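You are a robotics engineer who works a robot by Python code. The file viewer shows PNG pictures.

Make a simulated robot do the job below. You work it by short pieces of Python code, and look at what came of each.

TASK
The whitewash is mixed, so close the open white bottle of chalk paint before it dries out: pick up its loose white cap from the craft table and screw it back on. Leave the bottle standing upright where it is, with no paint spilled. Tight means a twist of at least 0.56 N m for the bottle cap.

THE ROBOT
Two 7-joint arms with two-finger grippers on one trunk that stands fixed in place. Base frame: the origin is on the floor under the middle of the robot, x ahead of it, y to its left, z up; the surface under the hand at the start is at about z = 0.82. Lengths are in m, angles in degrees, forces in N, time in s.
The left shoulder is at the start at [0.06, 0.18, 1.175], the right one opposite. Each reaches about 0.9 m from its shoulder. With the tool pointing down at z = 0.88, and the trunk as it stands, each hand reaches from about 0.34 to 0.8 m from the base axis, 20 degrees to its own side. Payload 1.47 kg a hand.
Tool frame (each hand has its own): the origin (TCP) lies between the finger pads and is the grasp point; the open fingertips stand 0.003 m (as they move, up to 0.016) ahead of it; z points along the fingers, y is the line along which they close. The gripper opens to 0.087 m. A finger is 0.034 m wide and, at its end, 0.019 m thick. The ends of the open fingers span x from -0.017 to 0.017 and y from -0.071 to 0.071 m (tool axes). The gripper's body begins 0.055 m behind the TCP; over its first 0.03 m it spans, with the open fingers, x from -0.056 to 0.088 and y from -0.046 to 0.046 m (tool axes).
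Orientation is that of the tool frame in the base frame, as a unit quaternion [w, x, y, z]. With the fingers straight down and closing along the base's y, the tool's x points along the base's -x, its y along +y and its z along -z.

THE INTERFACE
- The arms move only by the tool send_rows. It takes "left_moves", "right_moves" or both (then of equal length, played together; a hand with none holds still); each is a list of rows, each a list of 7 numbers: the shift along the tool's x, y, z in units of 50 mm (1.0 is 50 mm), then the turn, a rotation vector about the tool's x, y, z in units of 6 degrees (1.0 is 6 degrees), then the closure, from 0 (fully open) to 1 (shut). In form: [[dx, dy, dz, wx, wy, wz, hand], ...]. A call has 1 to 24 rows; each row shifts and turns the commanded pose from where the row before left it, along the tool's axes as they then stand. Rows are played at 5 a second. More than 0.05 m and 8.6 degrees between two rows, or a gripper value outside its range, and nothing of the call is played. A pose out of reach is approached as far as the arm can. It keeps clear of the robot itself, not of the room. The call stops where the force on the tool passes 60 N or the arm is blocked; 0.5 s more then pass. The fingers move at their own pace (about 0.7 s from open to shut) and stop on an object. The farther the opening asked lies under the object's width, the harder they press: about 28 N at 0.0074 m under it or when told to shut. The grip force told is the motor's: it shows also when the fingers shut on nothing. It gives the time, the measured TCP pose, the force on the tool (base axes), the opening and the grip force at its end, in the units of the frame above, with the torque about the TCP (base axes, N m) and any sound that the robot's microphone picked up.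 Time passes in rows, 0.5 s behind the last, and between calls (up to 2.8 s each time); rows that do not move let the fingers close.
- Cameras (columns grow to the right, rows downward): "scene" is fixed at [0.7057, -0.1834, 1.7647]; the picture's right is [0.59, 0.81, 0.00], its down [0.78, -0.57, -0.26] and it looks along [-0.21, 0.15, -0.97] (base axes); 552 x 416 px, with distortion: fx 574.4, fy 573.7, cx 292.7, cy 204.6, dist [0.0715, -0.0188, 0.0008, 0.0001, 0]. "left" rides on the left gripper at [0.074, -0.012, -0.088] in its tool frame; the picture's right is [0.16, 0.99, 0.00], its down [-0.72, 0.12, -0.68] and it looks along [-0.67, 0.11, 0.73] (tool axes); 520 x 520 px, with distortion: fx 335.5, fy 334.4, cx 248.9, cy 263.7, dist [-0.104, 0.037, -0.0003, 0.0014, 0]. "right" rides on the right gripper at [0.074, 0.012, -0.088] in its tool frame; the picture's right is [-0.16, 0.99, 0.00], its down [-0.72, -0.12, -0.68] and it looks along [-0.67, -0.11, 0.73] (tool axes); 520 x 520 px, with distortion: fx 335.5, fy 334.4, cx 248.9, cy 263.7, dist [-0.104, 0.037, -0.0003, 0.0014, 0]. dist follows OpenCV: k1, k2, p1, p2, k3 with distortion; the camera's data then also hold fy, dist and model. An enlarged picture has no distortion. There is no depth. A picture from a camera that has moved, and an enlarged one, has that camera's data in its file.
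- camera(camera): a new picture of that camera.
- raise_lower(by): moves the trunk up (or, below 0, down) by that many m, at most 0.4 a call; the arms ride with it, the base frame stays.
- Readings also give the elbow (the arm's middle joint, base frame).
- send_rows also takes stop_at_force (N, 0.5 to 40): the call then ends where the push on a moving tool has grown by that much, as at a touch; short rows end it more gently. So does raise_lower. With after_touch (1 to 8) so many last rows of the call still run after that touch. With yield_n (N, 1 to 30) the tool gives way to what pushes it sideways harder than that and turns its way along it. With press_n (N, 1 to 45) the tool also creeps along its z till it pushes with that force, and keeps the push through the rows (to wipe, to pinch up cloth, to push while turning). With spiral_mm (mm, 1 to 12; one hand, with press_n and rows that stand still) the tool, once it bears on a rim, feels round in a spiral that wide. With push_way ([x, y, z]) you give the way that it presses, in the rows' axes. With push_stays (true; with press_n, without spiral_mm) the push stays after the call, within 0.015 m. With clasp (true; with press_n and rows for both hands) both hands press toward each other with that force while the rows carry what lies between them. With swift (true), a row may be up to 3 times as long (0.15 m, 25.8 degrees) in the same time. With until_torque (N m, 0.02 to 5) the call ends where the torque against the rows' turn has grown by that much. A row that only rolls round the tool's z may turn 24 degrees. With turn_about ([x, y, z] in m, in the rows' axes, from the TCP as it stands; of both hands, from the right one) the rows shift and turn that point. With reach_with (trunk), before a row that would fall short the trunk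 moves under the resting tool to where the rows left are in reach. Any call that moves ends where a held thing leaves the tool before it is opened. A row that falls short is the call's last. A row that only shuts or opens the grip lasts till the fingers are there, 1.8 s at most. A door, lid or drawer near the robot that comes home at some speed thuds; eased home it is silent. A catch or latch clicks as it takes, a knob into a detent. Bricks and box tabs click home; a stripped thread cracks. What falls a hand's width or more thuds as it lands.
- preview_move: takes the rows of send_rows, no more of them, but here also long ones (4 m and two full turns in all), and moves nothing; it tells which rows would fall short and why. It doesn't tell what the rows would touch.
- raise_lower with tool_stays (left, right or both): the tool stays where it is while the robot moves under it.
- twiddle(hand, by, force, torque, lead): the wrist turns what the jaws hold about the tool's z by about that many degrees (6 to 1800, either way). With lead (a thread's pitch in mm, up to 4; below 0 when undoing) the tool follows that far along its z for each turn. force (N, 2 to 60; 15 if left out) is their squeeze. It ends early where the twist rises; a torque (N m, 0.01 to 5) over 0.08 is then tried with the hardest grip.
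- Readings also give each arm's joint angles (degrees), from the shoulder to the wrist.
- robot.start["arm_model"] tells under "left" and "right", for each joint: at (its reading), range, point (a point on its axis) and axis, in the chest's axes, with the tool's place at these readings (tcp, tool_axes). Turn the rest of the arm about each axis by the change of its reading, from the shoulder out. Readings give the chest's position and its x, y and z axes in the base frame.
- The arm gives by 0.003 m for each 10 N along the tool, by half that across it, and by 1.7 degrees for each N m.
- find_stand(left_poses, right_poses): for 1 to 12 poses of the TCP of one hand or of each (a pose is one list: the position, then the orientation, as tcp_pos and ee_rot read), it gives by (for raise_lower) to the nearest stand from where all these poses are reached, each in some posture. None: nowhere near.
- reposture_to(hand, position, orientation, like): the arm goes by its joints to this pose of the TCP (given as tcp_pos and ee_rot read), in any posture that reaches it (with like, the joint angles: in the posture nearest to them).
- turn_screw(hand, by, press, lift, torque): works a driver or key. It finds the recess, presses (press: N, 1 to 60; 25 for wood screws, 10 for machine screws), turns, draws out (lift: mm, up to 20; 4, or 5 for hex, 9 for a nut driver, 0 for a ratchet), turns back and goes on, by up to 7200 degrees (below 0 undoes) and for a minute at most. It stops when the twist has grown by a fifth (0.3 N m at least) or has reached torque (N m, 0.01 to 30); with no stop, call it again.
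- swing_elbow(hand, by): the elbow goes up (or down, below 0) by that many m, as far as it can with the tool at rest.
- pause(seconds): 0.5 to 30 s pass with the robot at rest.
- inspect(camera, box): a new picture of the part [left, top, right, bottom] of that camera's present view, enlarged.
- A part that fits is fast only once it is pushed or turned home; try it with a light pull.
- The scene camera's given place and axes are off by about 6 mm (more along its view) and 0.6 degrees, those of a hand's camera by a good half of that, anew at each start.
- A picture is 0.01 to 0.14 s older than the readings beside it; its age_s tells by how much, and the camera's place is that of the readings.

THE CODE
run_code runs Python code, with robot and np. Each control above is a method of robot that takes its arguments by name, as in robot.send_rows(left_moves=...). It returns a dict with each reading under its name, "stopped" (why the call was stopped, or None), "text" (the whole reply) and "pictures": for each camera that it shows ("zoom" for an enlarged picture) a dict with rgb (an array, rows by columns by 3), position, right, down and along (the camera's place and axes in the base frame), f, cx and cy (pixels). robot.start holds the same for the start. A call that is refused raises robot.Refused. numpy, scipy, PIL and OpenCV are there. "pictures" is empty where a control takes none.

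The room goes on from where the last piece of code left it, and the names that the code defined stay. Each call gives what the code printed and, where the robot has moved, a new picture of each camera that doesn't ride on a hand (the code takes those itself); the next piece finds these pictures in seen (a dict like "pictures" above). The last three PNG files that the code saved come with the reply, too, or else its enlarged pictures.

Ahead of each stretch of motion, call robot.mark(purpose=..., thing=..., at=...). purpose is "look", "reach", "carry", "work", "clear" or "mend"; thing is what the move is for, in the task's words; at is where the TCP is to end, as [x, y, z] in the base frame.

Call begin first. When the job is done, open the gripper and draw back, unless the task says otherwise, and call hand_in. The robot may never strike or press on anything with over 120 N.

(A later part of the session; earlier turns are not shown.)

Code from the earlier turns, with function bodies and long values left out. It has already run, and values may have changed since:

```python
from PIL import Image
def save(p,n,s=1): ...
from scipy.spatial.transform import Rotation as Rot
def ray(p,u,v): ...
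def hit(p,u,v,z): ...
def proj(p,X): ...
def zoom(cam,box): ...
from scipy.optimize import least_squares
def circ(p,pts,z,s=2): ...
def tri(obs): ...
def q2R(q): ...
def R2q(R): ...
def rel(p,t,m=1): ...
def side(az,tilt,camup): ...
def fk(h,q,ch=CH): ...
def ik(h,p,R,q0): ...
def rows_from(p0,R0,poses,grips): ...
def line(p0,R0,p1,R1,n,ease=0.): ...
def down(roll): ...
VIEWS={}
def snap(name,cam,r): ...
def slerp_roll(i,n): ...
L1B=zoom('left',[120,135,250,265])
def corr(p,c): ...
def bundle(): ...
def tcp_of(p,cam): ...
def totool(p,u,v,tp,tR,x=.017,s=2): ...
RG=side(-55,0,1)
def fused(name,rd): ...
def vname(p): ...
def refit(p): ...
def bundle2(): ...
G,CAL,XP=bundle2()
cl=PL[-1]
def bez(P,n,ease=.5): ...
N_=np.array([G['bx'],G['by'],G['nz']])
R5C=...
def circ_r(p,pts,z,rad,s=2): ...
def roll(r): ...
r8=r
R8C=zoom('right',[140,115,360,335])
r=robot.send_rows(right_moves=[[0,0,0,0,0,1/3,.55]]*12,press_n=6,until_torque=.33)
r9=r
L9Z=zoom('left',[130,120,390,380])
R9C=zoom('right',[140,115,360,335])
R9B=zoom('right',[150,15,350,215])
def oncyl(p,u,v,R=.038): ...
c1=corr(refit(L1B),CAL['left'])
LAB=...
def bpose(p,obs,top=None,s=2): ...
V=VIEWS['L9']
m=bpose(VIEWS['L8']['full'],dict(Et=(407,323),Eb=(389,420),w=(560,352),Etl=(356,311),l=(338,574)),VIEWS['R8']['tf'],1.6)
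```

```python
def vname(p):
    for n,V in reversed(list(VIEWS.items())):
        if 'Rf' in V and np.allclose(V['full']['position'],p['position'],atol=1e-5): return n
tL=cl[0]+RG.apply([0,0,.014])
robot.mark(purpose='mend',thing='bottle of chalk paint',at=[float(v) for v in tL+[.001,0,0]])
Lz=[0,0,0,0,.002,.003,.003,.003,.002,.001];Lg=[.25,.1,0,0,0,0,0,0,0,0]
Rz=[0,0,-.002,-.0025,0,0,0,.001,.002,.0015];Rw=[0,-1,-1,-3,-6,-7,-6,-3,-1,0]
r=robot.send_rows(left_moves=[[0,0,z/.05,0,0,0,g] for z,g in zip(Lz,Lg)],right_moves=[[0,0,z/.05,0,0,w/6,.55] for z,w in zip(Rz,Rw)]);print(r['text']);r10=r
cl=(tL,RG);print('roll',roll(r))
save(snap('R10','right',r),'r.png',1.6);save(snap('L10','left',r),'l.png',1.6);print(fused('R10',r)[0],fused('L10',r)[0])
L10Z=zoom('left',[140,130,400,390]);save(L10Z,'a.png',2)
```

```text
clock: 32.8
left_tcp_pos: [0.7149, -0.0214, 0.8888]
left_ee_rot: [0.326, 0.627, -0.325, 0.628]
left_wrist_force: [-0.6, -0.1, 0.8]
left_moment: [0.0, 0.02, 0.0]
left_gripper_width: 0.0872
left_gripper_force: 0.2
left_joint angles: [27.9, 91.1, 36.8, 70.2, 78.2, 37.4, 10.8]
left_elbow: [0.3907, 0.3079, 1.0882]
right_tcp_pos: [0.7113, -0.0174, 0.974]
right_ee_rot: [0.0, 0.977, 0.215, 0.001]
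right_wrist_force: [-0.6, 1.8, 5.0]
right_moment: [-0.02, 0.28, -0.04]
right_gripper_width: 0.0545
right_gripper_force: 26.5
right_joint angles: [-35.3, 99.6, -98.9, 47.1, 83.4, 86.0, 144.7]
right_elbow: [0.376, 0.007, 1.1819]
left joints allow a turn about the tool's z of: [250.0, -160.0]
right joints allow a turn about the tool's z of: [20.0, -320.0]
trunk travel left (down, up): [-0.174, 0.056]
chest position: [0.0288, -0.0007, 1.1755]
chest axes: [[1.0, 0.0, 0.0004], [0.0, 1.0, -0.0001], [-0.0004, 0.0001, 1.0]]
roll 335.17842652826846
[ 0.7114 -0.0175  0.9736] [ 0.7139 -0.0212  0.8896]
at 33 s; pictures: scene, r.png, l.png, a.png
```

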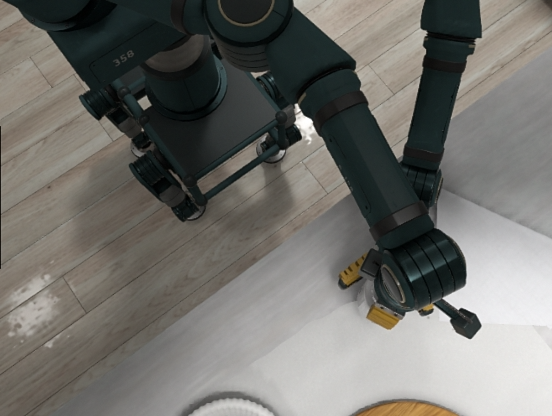

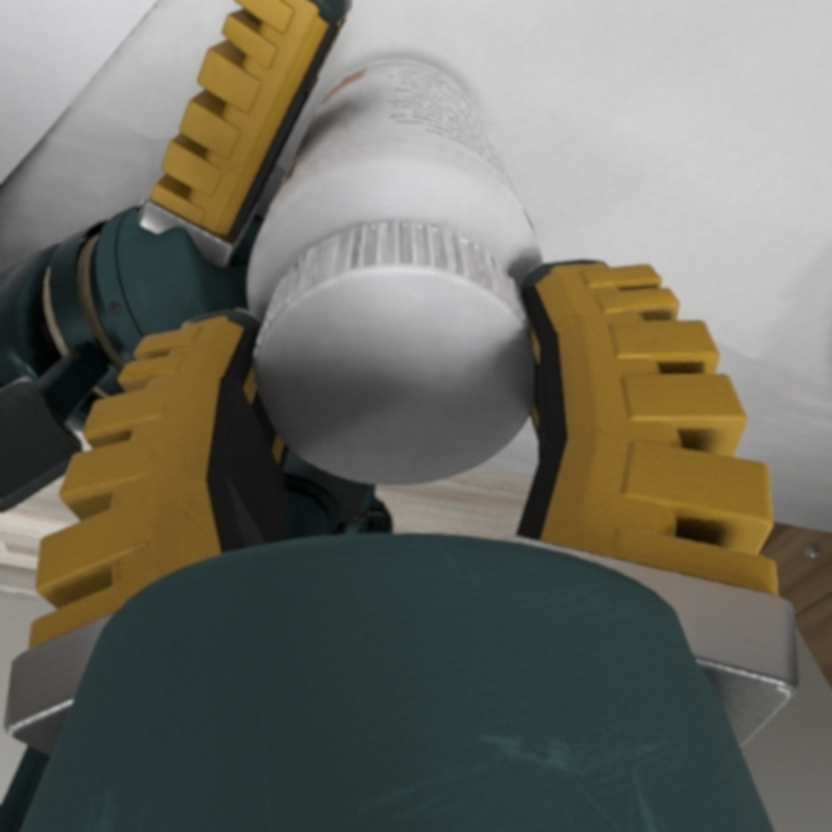

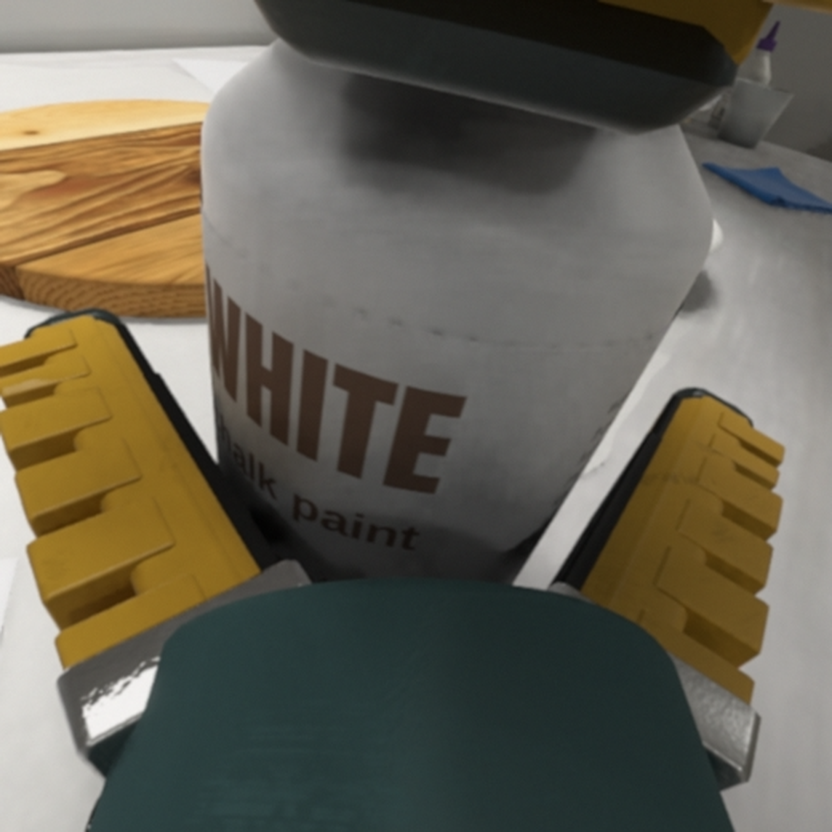

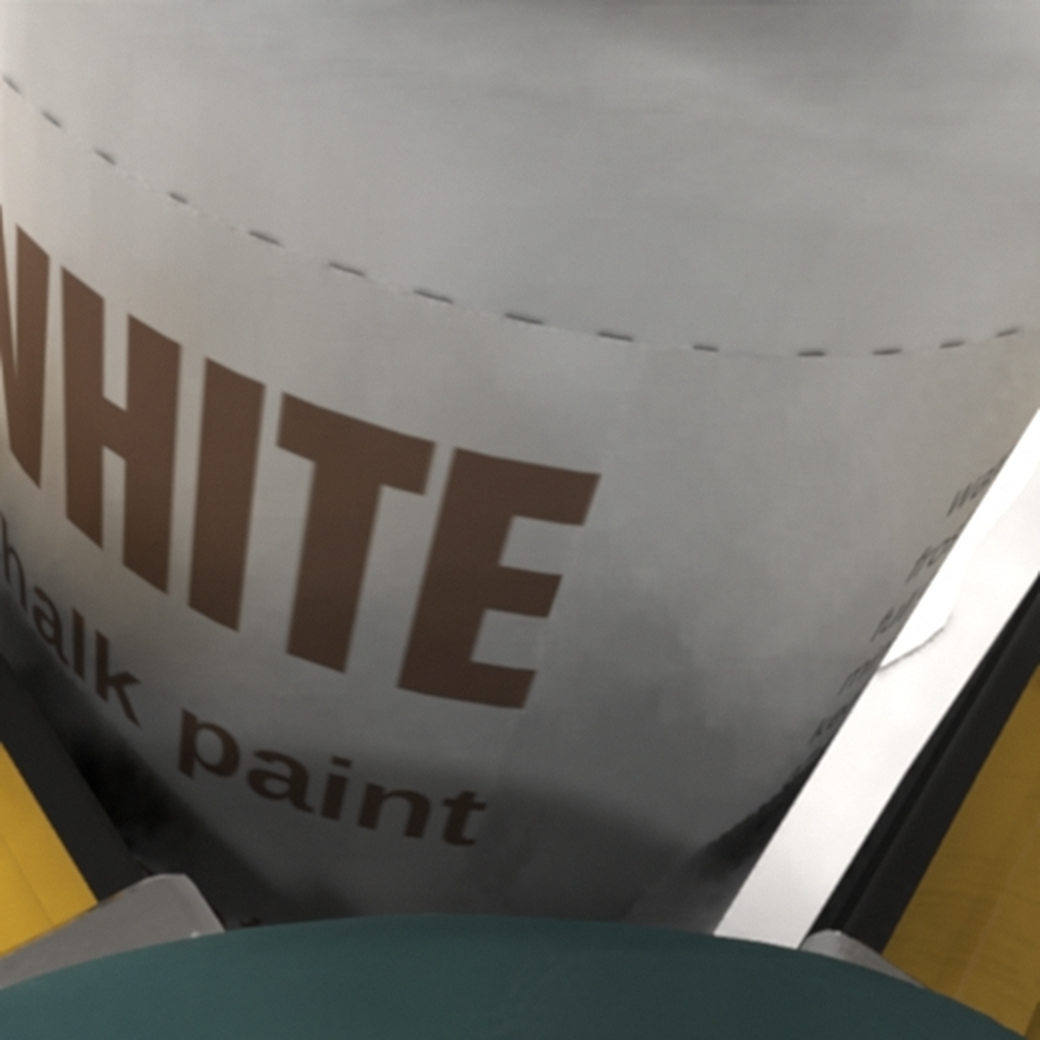

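```python
LAB.update({k:oncyl(c1,*uv) for k,uv in dict(t=(513,659),Ebl=(390,627),Ttr=(293,552),Ttl=(212,566)).items()})
m=bpose(L10Z,dict(Et=(601,474),Eb=(524,709),w=(953,492),Etl=(457,447),t=(473,845),Ebl=(398,686),Ttr=(436,443),Ttl=(284,392)),VIEWS['R10']['tf'])
V=VIEWS['L10'];print(V['Rf'].inv().apply(m-V['tf']))
for nm,P in (('R10',[(335,88),(360,67),(395,59),(430,66),(458,88)]),('R9',[(335,90),(365,65),(405,57),(440,68),(465,92)]),('R8',[(365,74),(398,66),(430,73),(460,100)]),('R6',[(338,90),(362,70),(398,62),(432,70),(460,96)])):
    print(nm,circ_r(corr(refit(VIEWS[nm]['full']),CAL['right']),P,.826,.037,1.6))
```

```text
base [ 0.7113 -0.017 ] tilt [0.9707 0.6388] yaw 10.339404283567339 dz -0.0014611913440382089 rms 5.215753120135395 mid [ 0.7121 -0.0182  0.8905]
[ 0.0009 -0.0003 -0.0035]
R10 (array([ 0.7125, -0.0169]), np.float64(0.00048))
R9 (array([ 0.7152, -0.0243]), np.float64(0.00059))
R8 (array([ 0.7109, -0.0161]), np.float64(0.00057))
R6 (array([ 0.7117, -0.0169]), np.float64(0.0007))
at 33 s; pictures: none, as the robot has not moved
```

```python
r=robot.send_rows(left_moves=[[0,0,z/.05,0,0,0,g] for z,g in zip([.0015,.001,0,0,0],[.05,.12,.2,.32,.5])]);print(r['text']);r11=r
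cl=(cl[0]+RG.apply([0,0,.0025]),RG)
save(snap('R11','right',r),'r.png',1.6);save(snap('L11','left',r),'l.png',1.6);print(fused('R11',r)[0],fused('L11',r)[0])
L11Z=zoom('left',[140,130,400,390])
```

```text
clock: 34.6
left_tcp_pos: [0.7169, -0.0215, 0.8886]
left_ee_rot: [0.324, 0.627, -0.325, 0.629]
left_wrist_force: [2.3, 1.7, -0.1]
left_mean force: [1.73, 1.24, 0.36]
left_moment: [0.02, -0.06, 0.07]
left_gripper_width: 0.0748
left_gripper_force: 21.6
left_joint angles: [27.6, 91.5, 36.9, 69.5, 78.4, 37.2, 10.6]
left_elbow: [0.3921, 0.3043, 1.0878]
right_tcp_pos: [0.7115, -0.0176, 0.9738]
right_ee_rot: [0.0, 0.977, 0.214, 0.0]
right_wrist_force: [-1.0, 0.7, 5.4]
right_mean force: [-0.54, 0.92, 5.31]
right_moment: [-0.03, 0.17, -0.08]
right_gripper_width: 0.0545
right_gripper_force: 25.6
right_joint angles: [-35.2, 99.6, -98.9, 47.0, 83.3, 86.1, 144.9]
right_elbow: [0.376, 0.007, 1.1819]
left joints allow a turn about the tool's z of: [250.0, -160.0]
trunk travel left (down, up): [-0.174, 0.056]
chest position: [0.029, -0.0006, 1.1755]
chest axes: [[1.0, 0.0, 0.0002], [0.0, 1.0, -0.0002], [-0.0002, 0.0002, 1.0]]
[ 0.7117 -0.0178  0.9731] [ 0.7163 -0.0225  0.8887]
at 35 s; pictures: scene, r.png, l.png
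```

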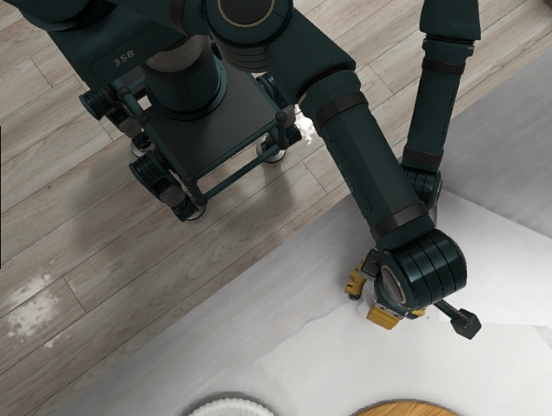

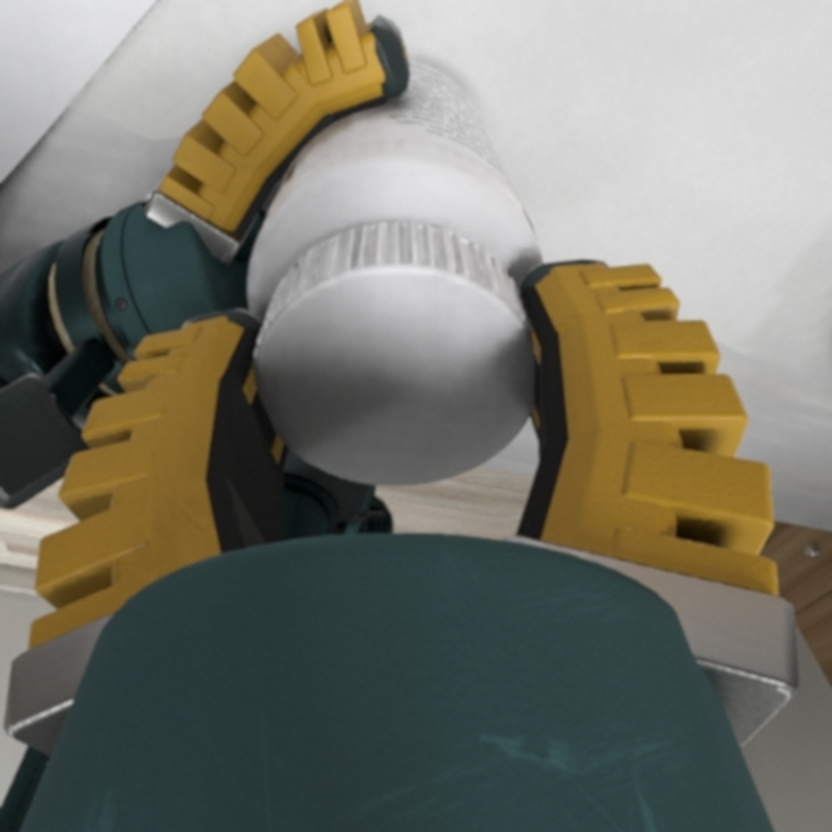

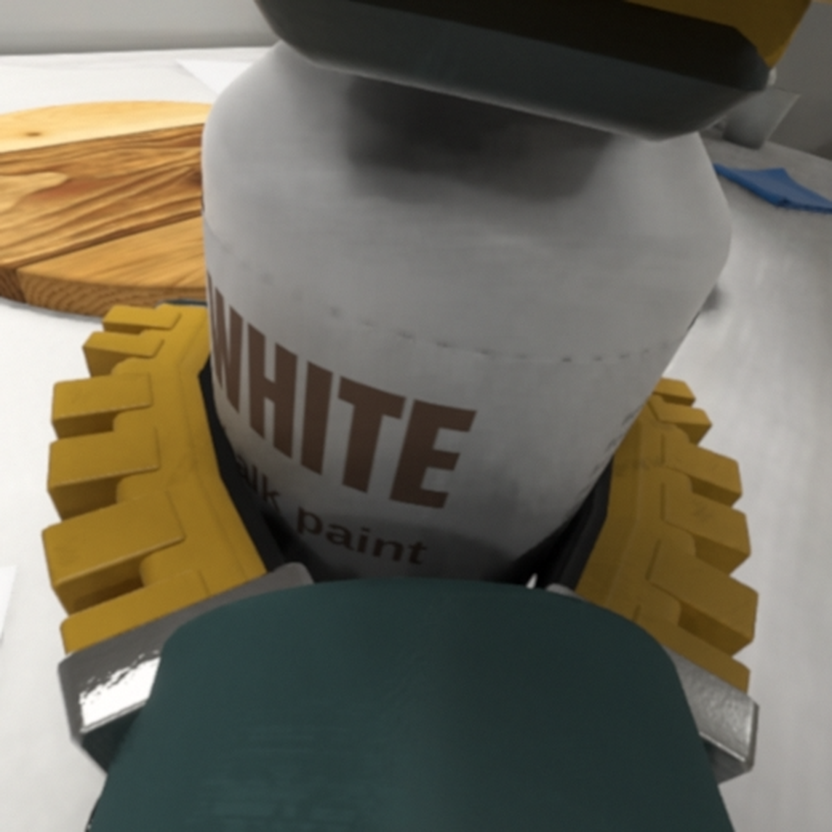

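```python
robot.mark(purpose='work',thing='white cap',at=[.7115,-.0176,.973])
r=robot.send_rows(left_moves=[[0,0,0,0,0,0,1.]]);print(r['left_gripper_width'],r['left_gripper_force'],r['left_wrist_force'],r['right_moment'])
r=robot.send_rows(right_moves=[[0,0,0,0,0,w/6,1.] for w in [2,2,2,1.5,1.5,1.5,1.5,1.5,1.5,1.5,1.5,1.5]],press_n=9,until_torque=.76);print(r['text']);r12=r
print('roll',roll(r))
save(snap('R12','right',r),'r.png',1.6);save(snap('L12','left',r),'l.png',1.6);print(fused('R12',r)[0],fused('L12',r)[0])
L12Z=zoom('left',[140,130,400,390])
Image.fromarray(np.hstack([L11Z['rgb'],L12Z['rgb']]).astype(np.uint8)).save('a.png')
```

```text
0.0748 22.2 [3.0, 1.7, -0.3] [-0.04, 0.15, -0.07]
clock: 38.2
left_tcp_pos: [0.7152, -0.0216, 0.8895]
left_ee_rot: [0.334, 0.624, -0.334, 0.622]
left_wrist_force: [-0.2, 1.2, -0.3]
left_moment: [0.06, 0.0, -0.09]
left_gripper_width: 0.0729
left_gripper_force: 23.6
left_joint angles: [26.9, 90.8, 35.5, 69.0, 76.4, 38.5, 13.8]
left_elbow: [0.3945, 0.3059, 1.0924]
right_tcp_pos: [0.7131, -0.0185, 0.9729]
right_ee_rot: [0.001, 0.99, 0.138, 0.0]
right_wrist_force: [-0.4, -0.8, 0.8]
right_moment: [0.03, 0.01, 0.03]
right_gripper_width: 0.0545
right_gripper_force: 26.8
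right_joint angles: [-35.3, 99.3, -98.2, 47.1, 82.5, 85.6, 153.8]
right_elbow: [0.3778, 0.0069, 1.1857]
right joints allow a turn about the tool's z of: [10.0, -330.0]
trunk travel left (down, up): [-0.174, 0.056]
chest position: [0.0307, -0.0, 1.1749]
chest axes: [[1.0, 0.0, 0.0001], [0.0, 1.0, 0.0], [-0.0001, 0.0, 1.0]]
stopped in row 7 (right hand): the torque grew by the amount asked; the commanded pose is now the measured one
roll 344.1289149421427
[ 0.7129 -0.0189  0.9731] [ 0.7152 -0.022   0.8891]
at 38 s; pictures: scene, r.png, l.png, a.png
```

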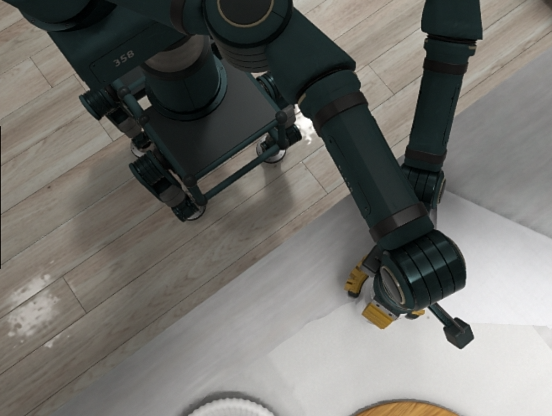

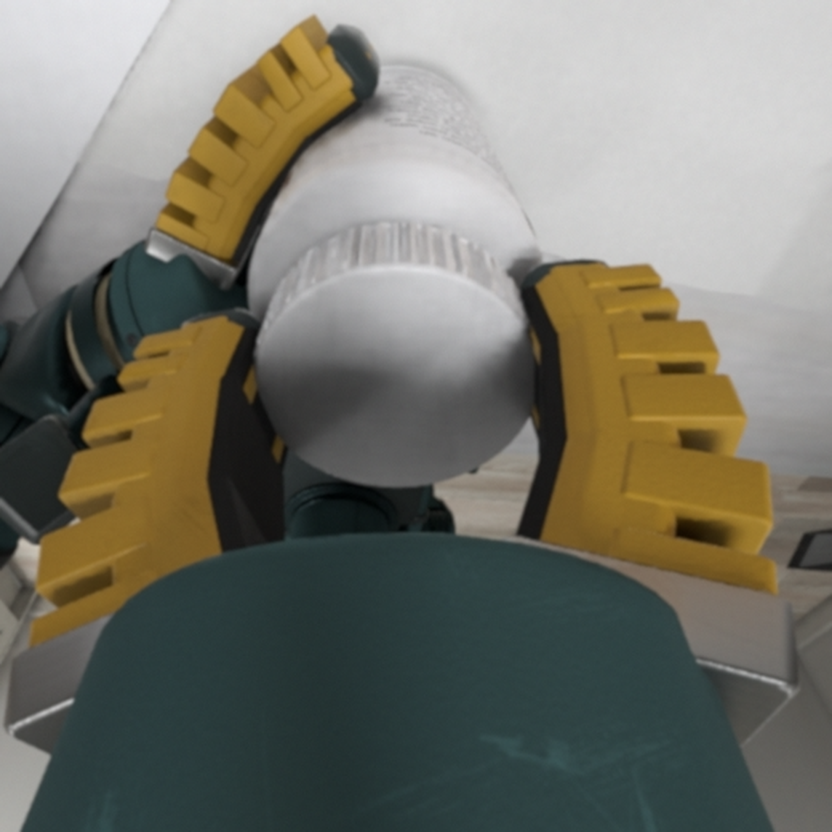

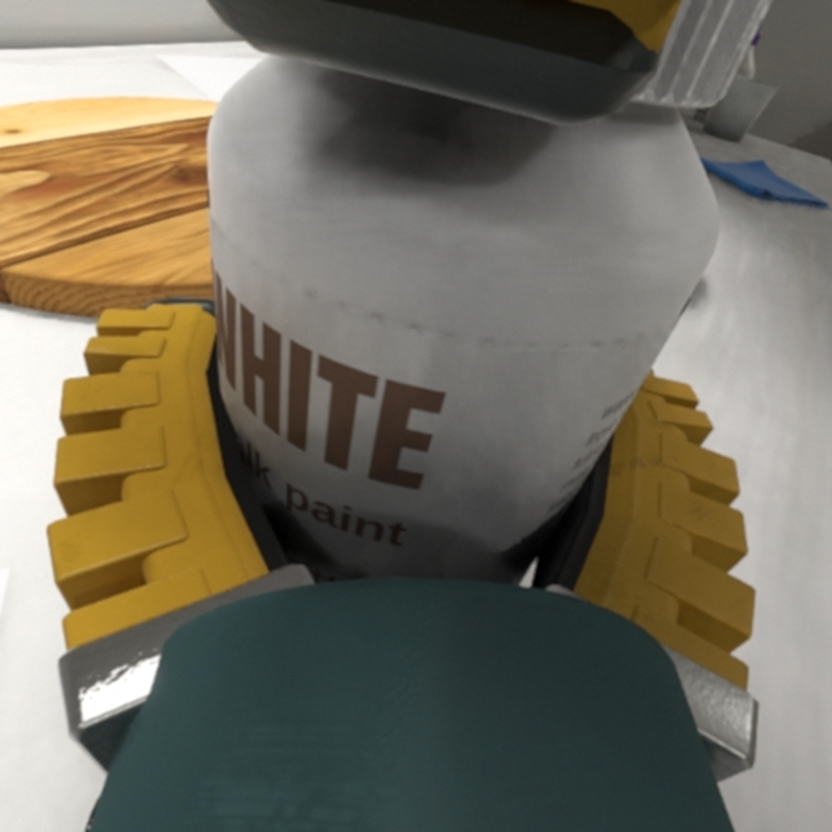

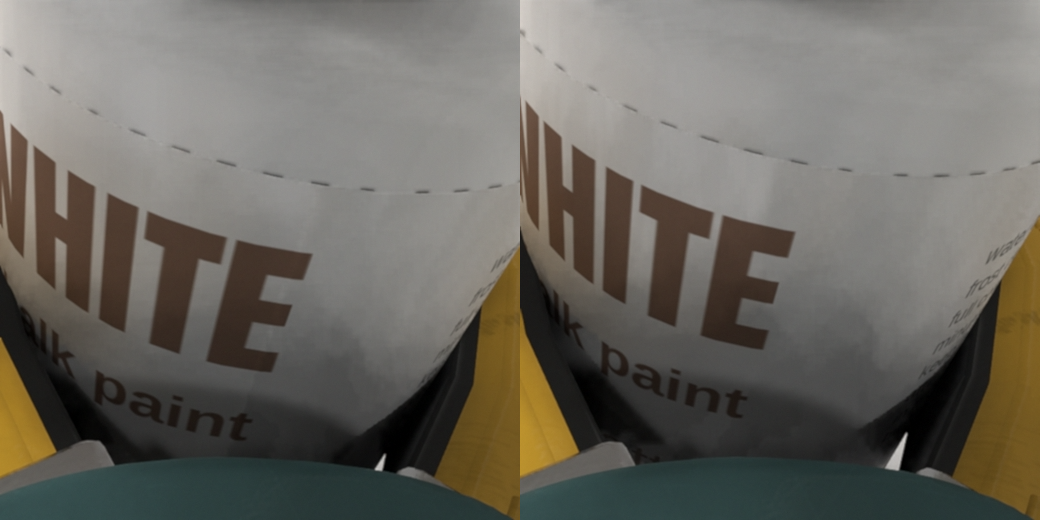

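```python
m=bpose(L11Z,dict(Et=(312,253),Eb=(272,372),w=(492,261),Etl=(236,240),t=(245,441),Ebl=(206,361),Ttr=(226,238),Ttl=(148,211)),VIEWS['R11']['tf'],1);print(roll(r11))
m=bpose(L12Z,{k:(u-520,v) for k,(u,v) in dict(Et=(796,231),Eb=(763,349),w=(988,250),Etl=(724,215),t=(741,418),Ebl=(701,335),Ttr=(713,212),Ttl=(643,184)).items()},VIEWS['R12']['tf'],1);print(roll(r12))
R12B=zoom('right',[150,15,350,215])
Image.fromarray(np.hstack([R9B['rgb'],R12B['rgb']]).astype(np.uint8)).resize((1560,780),Image.LANCZOS).save('a.png')
```

```text
base [ 0.7117 -0.0171] tilt [0.6025 0.3771] yaw 10.383715334599776 dz -0.0014536975784762087 rms 3.2034380445010853 mid [ 0.7122 -0.0178  0.8905]
335.2903461684165
base [ 0.7122 -0.0201] tilt [-0.0904  0.602 ] yaw 4.256238441863431 dz -0.0007944035681497674 rms 2.757397016820194 mid [ 0.7129 -0.02    0.8905]
344.1289149421427
at 38 s; pictures: a.png
```

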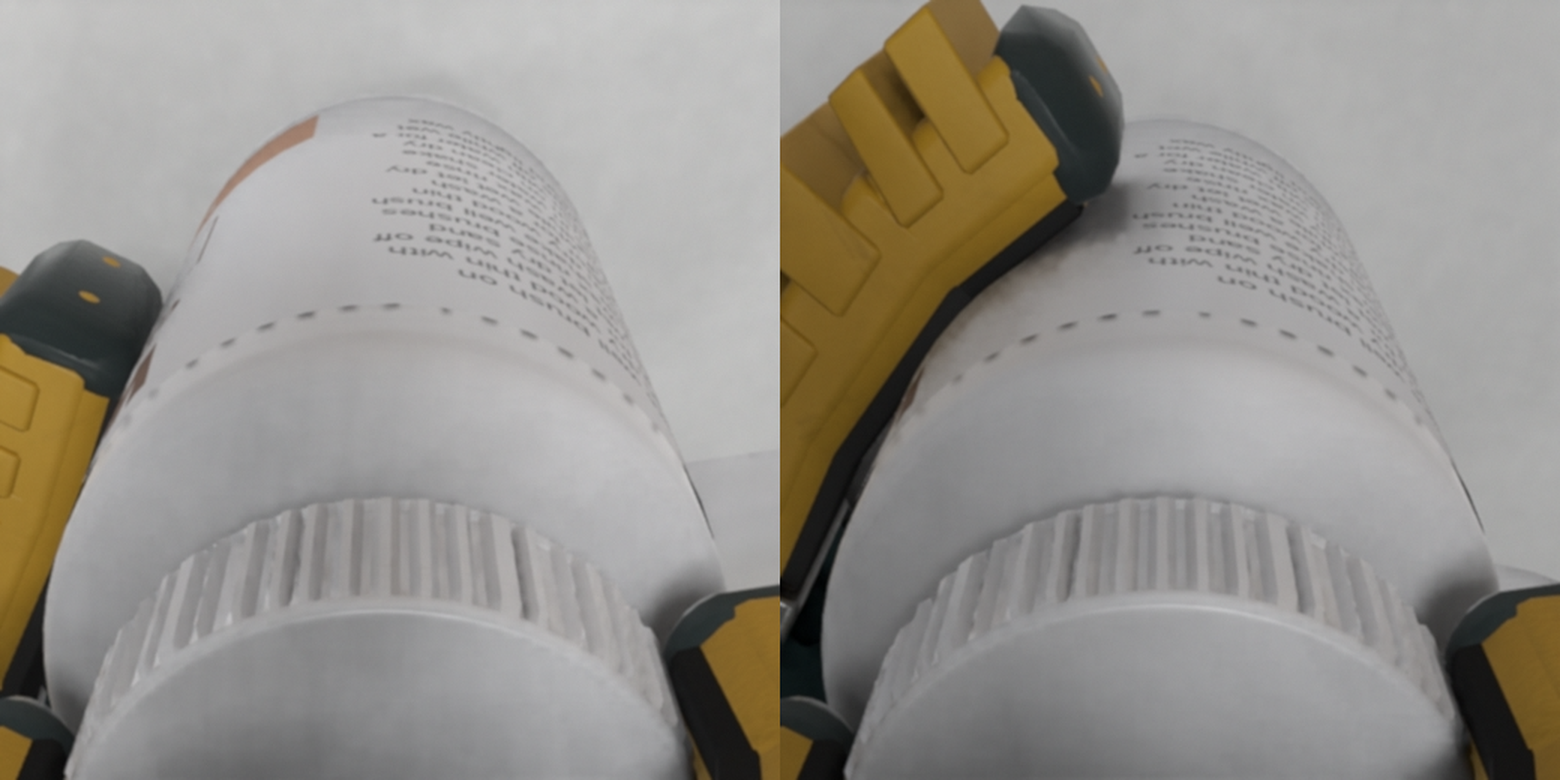

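```python
r=robot.send_rows(right_moves=[[0,0,z/.05,0,0,w/6,1.] for z,w in zip([.002,.001,0,0,0],[1,1.3,1.3,1.2,1.2])],press_n=14,until_torque=.9);print(r['text']);r13=r
print('roll',roll(r))
save(snap('R13','right',r),'r.png',1.6);save(snap('L13','left',r),'l.png',1.6);print(fused('R13',r)[0],fused('L13',r)[0])
R13B=zoom('right',[150,15,350,215])
Image.fromarray(np.hstack([R12B['rgb'],R13B['rgb']]).astype(np.uint8)).resize((1560,780),Image.LANCZOS).save('a.png')
```

```text
clock: 40.4
left_tcp_pos: [0.7127, -0.0211, 0.8902]
left_ee_rot: [0.339, 0.622, -0.34, 0.619]
left_wrist_force: [0.5, 3.7, 0.4]
left_moment: [-0.02, -0.04, -0.65]
left_gripper_width: 0.0717
left_gripper_force: 21.5
left_joint angles: [26.5, 90.6, 34.6, 68.4, 75.2, 39.5, 15.5]
left_elbow: [0.3938, 0.3027, 1.0948]
right_tcp_pos: [0.7124, -0.019, 0.9722]
right_ee_rot: [0.001, 0.995, 0.096, 0.004]
right_wrist_force: [-0.1, -3.0, 10.5]
right_moment: [-0.05, 0.07, 0.7]
right_gripper_width: 0.0554
right_gripper_force: 25.9
right_joint angles: [-35.4, 99.3, -97.7, 47.4, 82.3, 85.1, 158.5]
right_elbow: [0.3756, 0.0059, 1.1854]
right joints allow a turn about the tool's z of: [10.0, -330.0]
trunk travel left (down, up): [-0.174, 0.056]
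chest position: [0.0291, -0.0002, 1.1753]
chest axes: [[1.0, 0.0, 0.0009], [0.0, 1.0, -0.0001], [-0.0009, 0.0001, 1.0]]
roll 348.97743139260837
[ 0.7117 -0.0191  0.9721] [ 0.7132 -0.0214  0.8892]
at 40 s; pictures: scene, r.png, l.png, a.png
```

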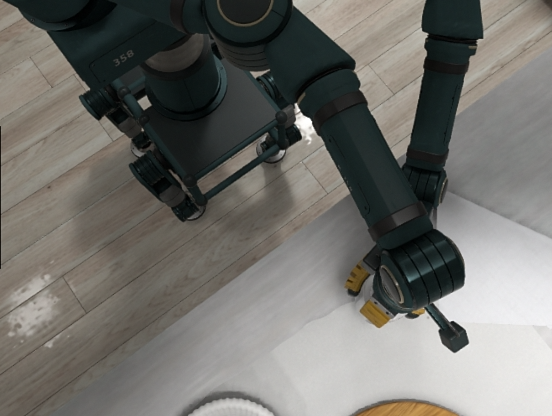

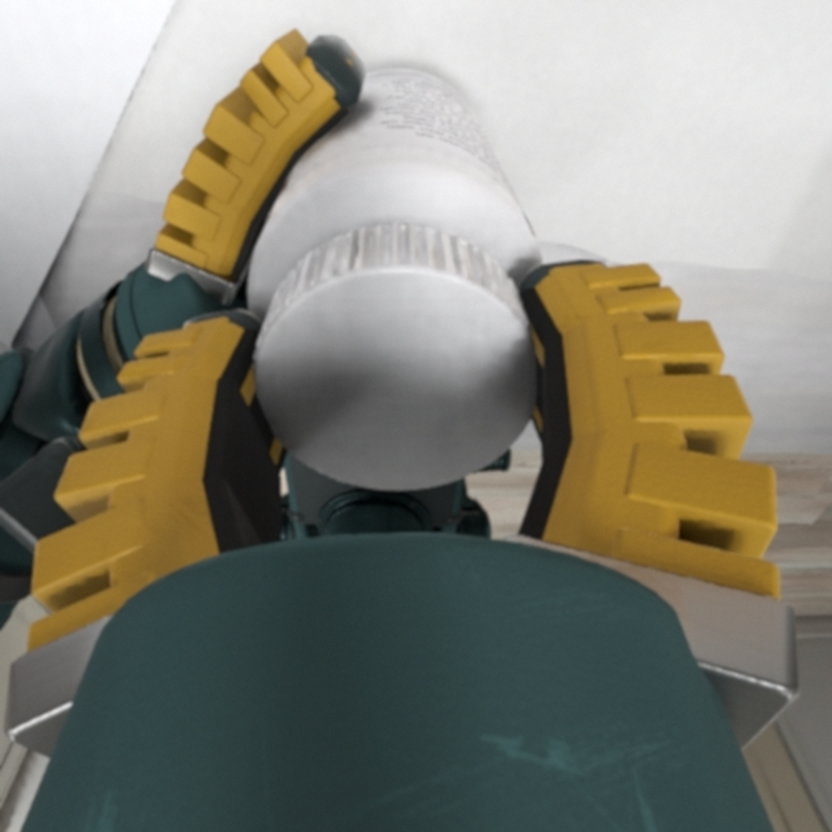

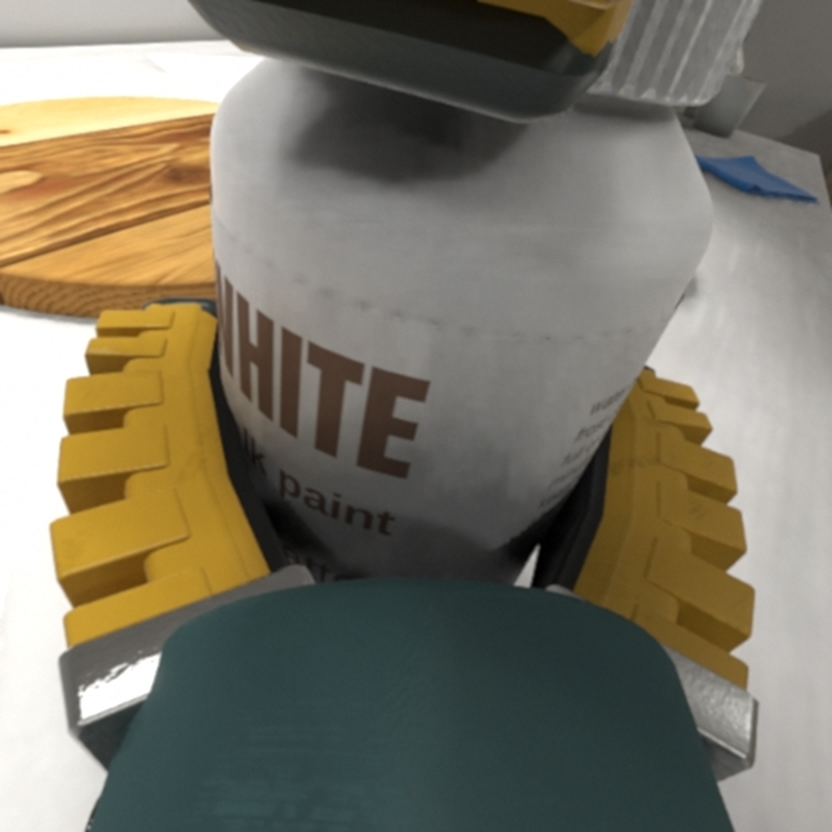

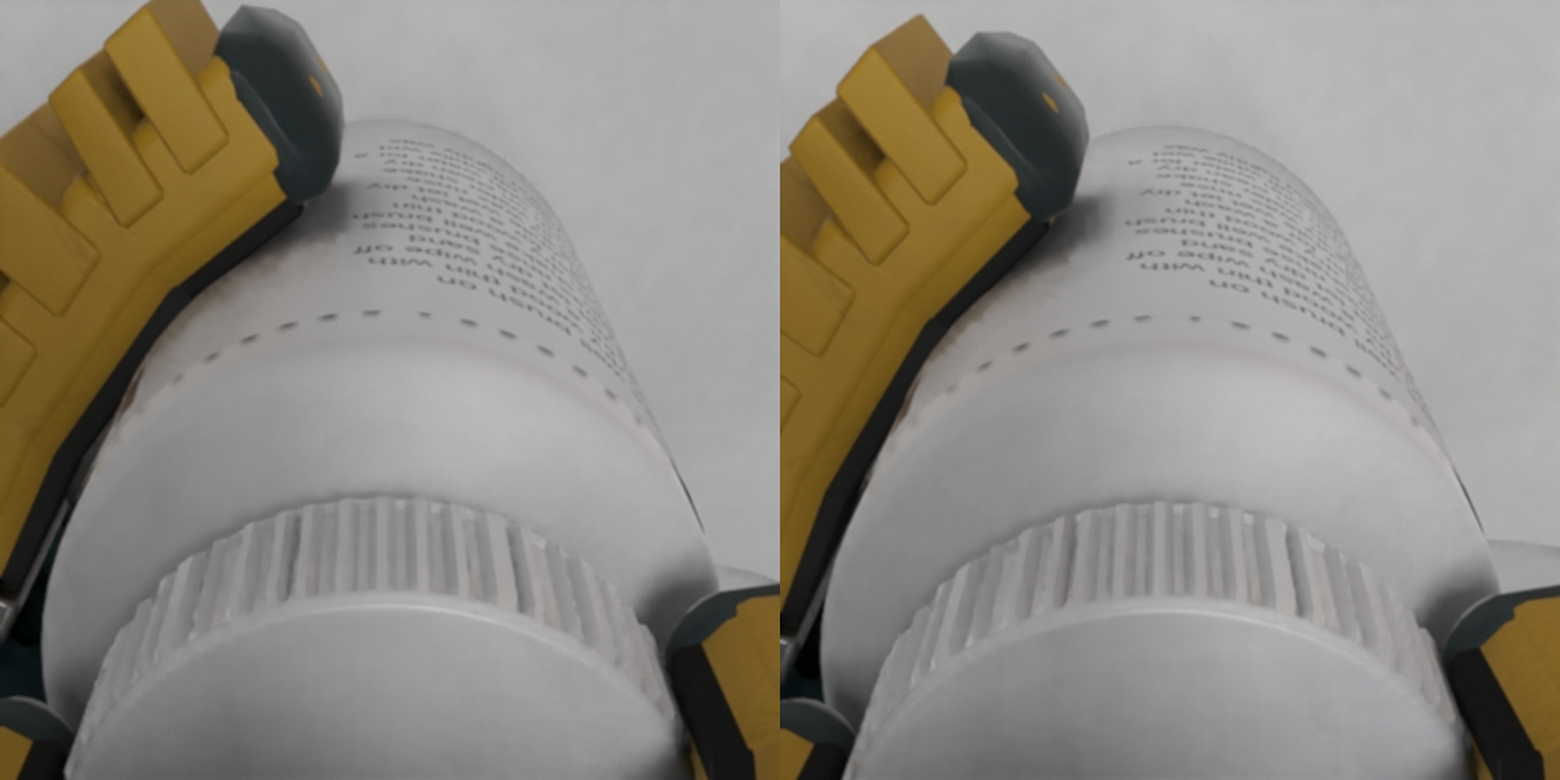

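```python
robot.mark(purpose='clear',thing='white cap and bottle of chalk paint',at=[.665,-.12,1.085])
r=robot.send_rows(right_moves=[[0,0,-.0025/.05,0,0,-1.5/6,.5],[0,0,0,0,0,0,.22]]);print(r['right_gripper_width'],r['right_wrist_force'],r['right_moment'],r['stopped'])
if r['right_gripper_width']>.063 and not r['stopped']:
    p0=np.array(r['right_tcp_pos']);R0_=q2R(r['right_ee_rot'])
    PR=[(p,R0_) for p in bez([p0,p0+[0,0,.09],p0+[-.01,-.03,.11],[.665,-.12,1.085]],12,.6)]
    pL=[cl[0]]*5+list(bez([cl[0],cl[0]-RG.apply([0,0,.06]),cl[0]-RG.apply([0,0,.10])+[0,0,.01],cl[0]-RG.apply([0,0,.14])+[0,0,.06]],7,.8))
    rl=rows_from(*cl,[(p,RG) for p in pL],[.3]+[0]*11);rr=rows_from(p0,R0_,PR,[.22]*5+[.1]+[0]*6)
    pv=robot.preview_move(left_moves=rl,right_moves=rr);print(pv['text'])
    if 'every row is in reach' in pv['text']:
        r=robot.send_rows(left_moves=rl,right_moves=rr);print(r['text'])
        save(snap('L14','left',r),'l.png',1.6);fused('L14',r)
        S14=zoom('scene',[340,260,432,330]);save(S14,'a.png',2)
        L14Z=zoom('left',[180,30,340,190]);save(L14Z,'b.png',2)
```

```text
0.0692 [-0.6, 0.2, -0.2] [0.04, 0.01, 0.0] None
every row is in reach
clock: 44.4
left_tcp_pos: [0.6386, 0.0929, 0.9497]
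left_ee_rot: [0.333, 0.625, -0.334, 0.622]
left_wrist_force: [0.0, -0.2, -0.4]
left_moment: [-0.01, 0.05, 0.01]
left_gripper_width: 0.0871
left_gripper_force: 0.0
left_joint angles: [43.8, 73.4, 36.0, 95.3, 76.9, 40.1, 9.1]
left_elbow: [0.3332, 0.4227, 1.1632]
right_tcp_pos: [0.6636, -0.1188, 1.0843]
right_ee_rot: [0.004, 0.995, 0.097, 0.0]
right_wrist_force: [-0.6, 0.1, -1.3]
right_moment: [0.0, 0.01, 0.06]
right_gripper_width: 0.0872
right_gripper_force: 0.0
right_joint angles: [-41.7, 89.9, -102.5, 70.2, 76.3, 91.7, 138.6]
right_elbow: [0.3562, 0.019, 1.2577]
left joints allow a turn about the tool's z of: [280.0, -160.0]
right joints allow a turn about the tool's z of: [30.0, -360.0]
trunk travel left (down, up): [-0.174, 0.056]
chest position: [0.0303, -0.0, 1.1745]
chest axes: [[1.0, 0.0, -0.0001], [0.0, 1.0, 0.0], [0.0001, 0.0, 1.0]]
at 44 s; pictures: scene, l.png, a.png, b.png
```

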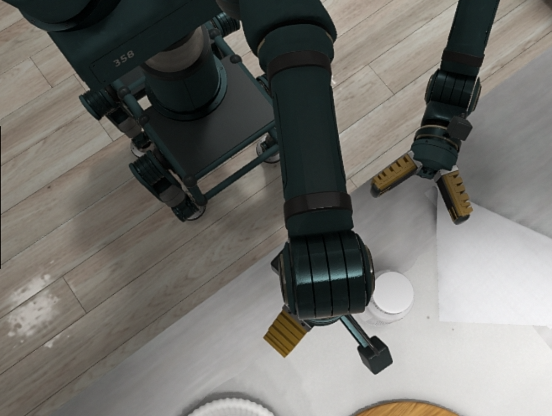

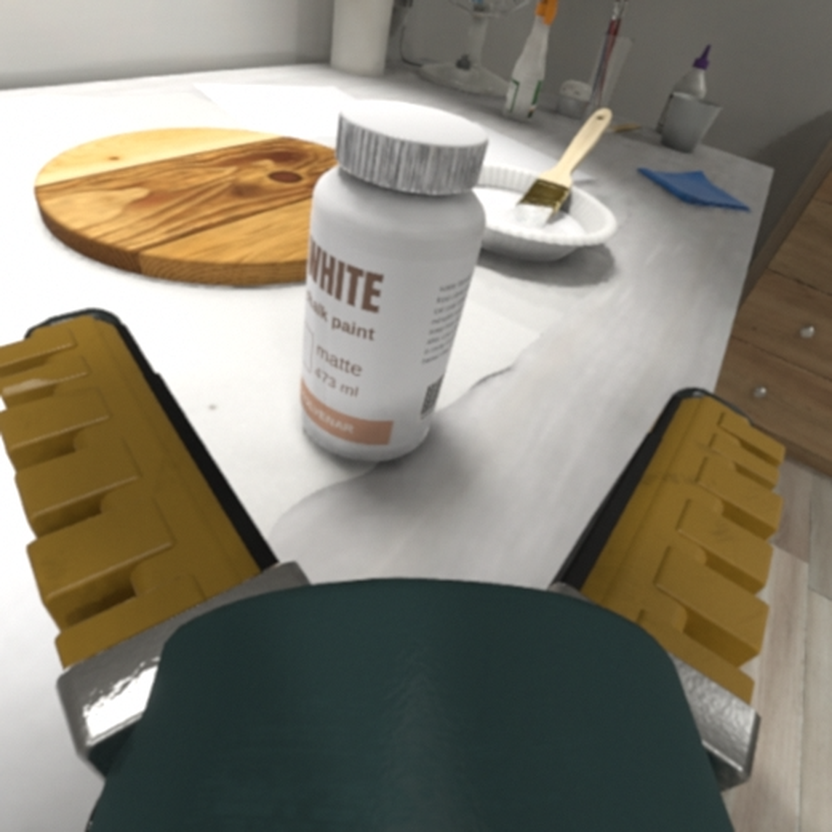

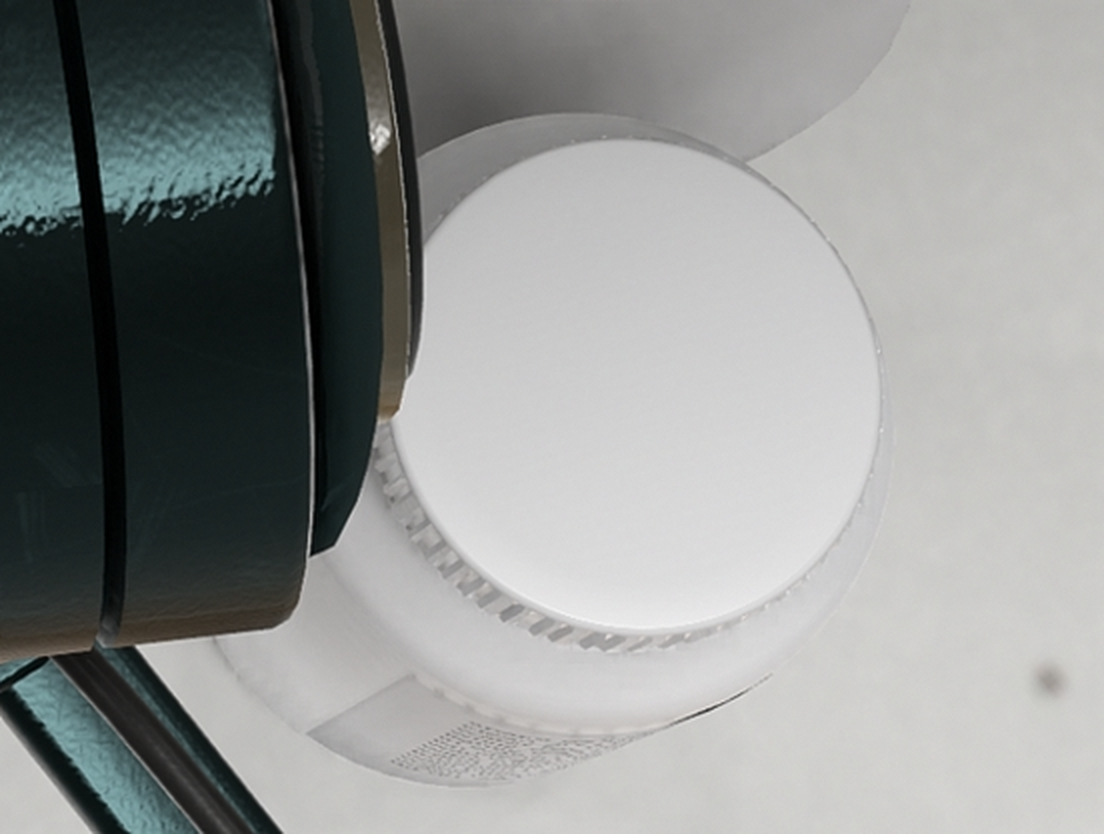

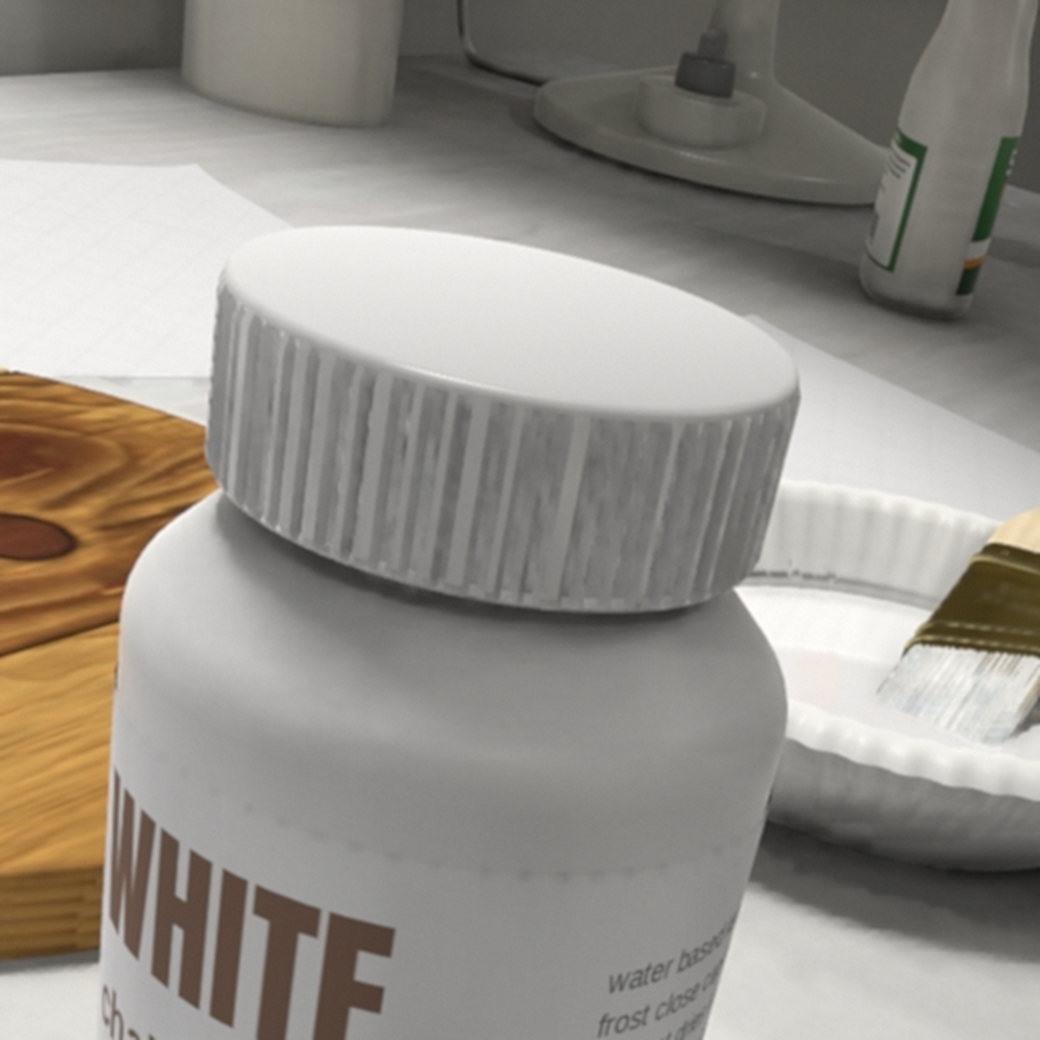

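Request:
hand_in()

```text
Handed in.
```

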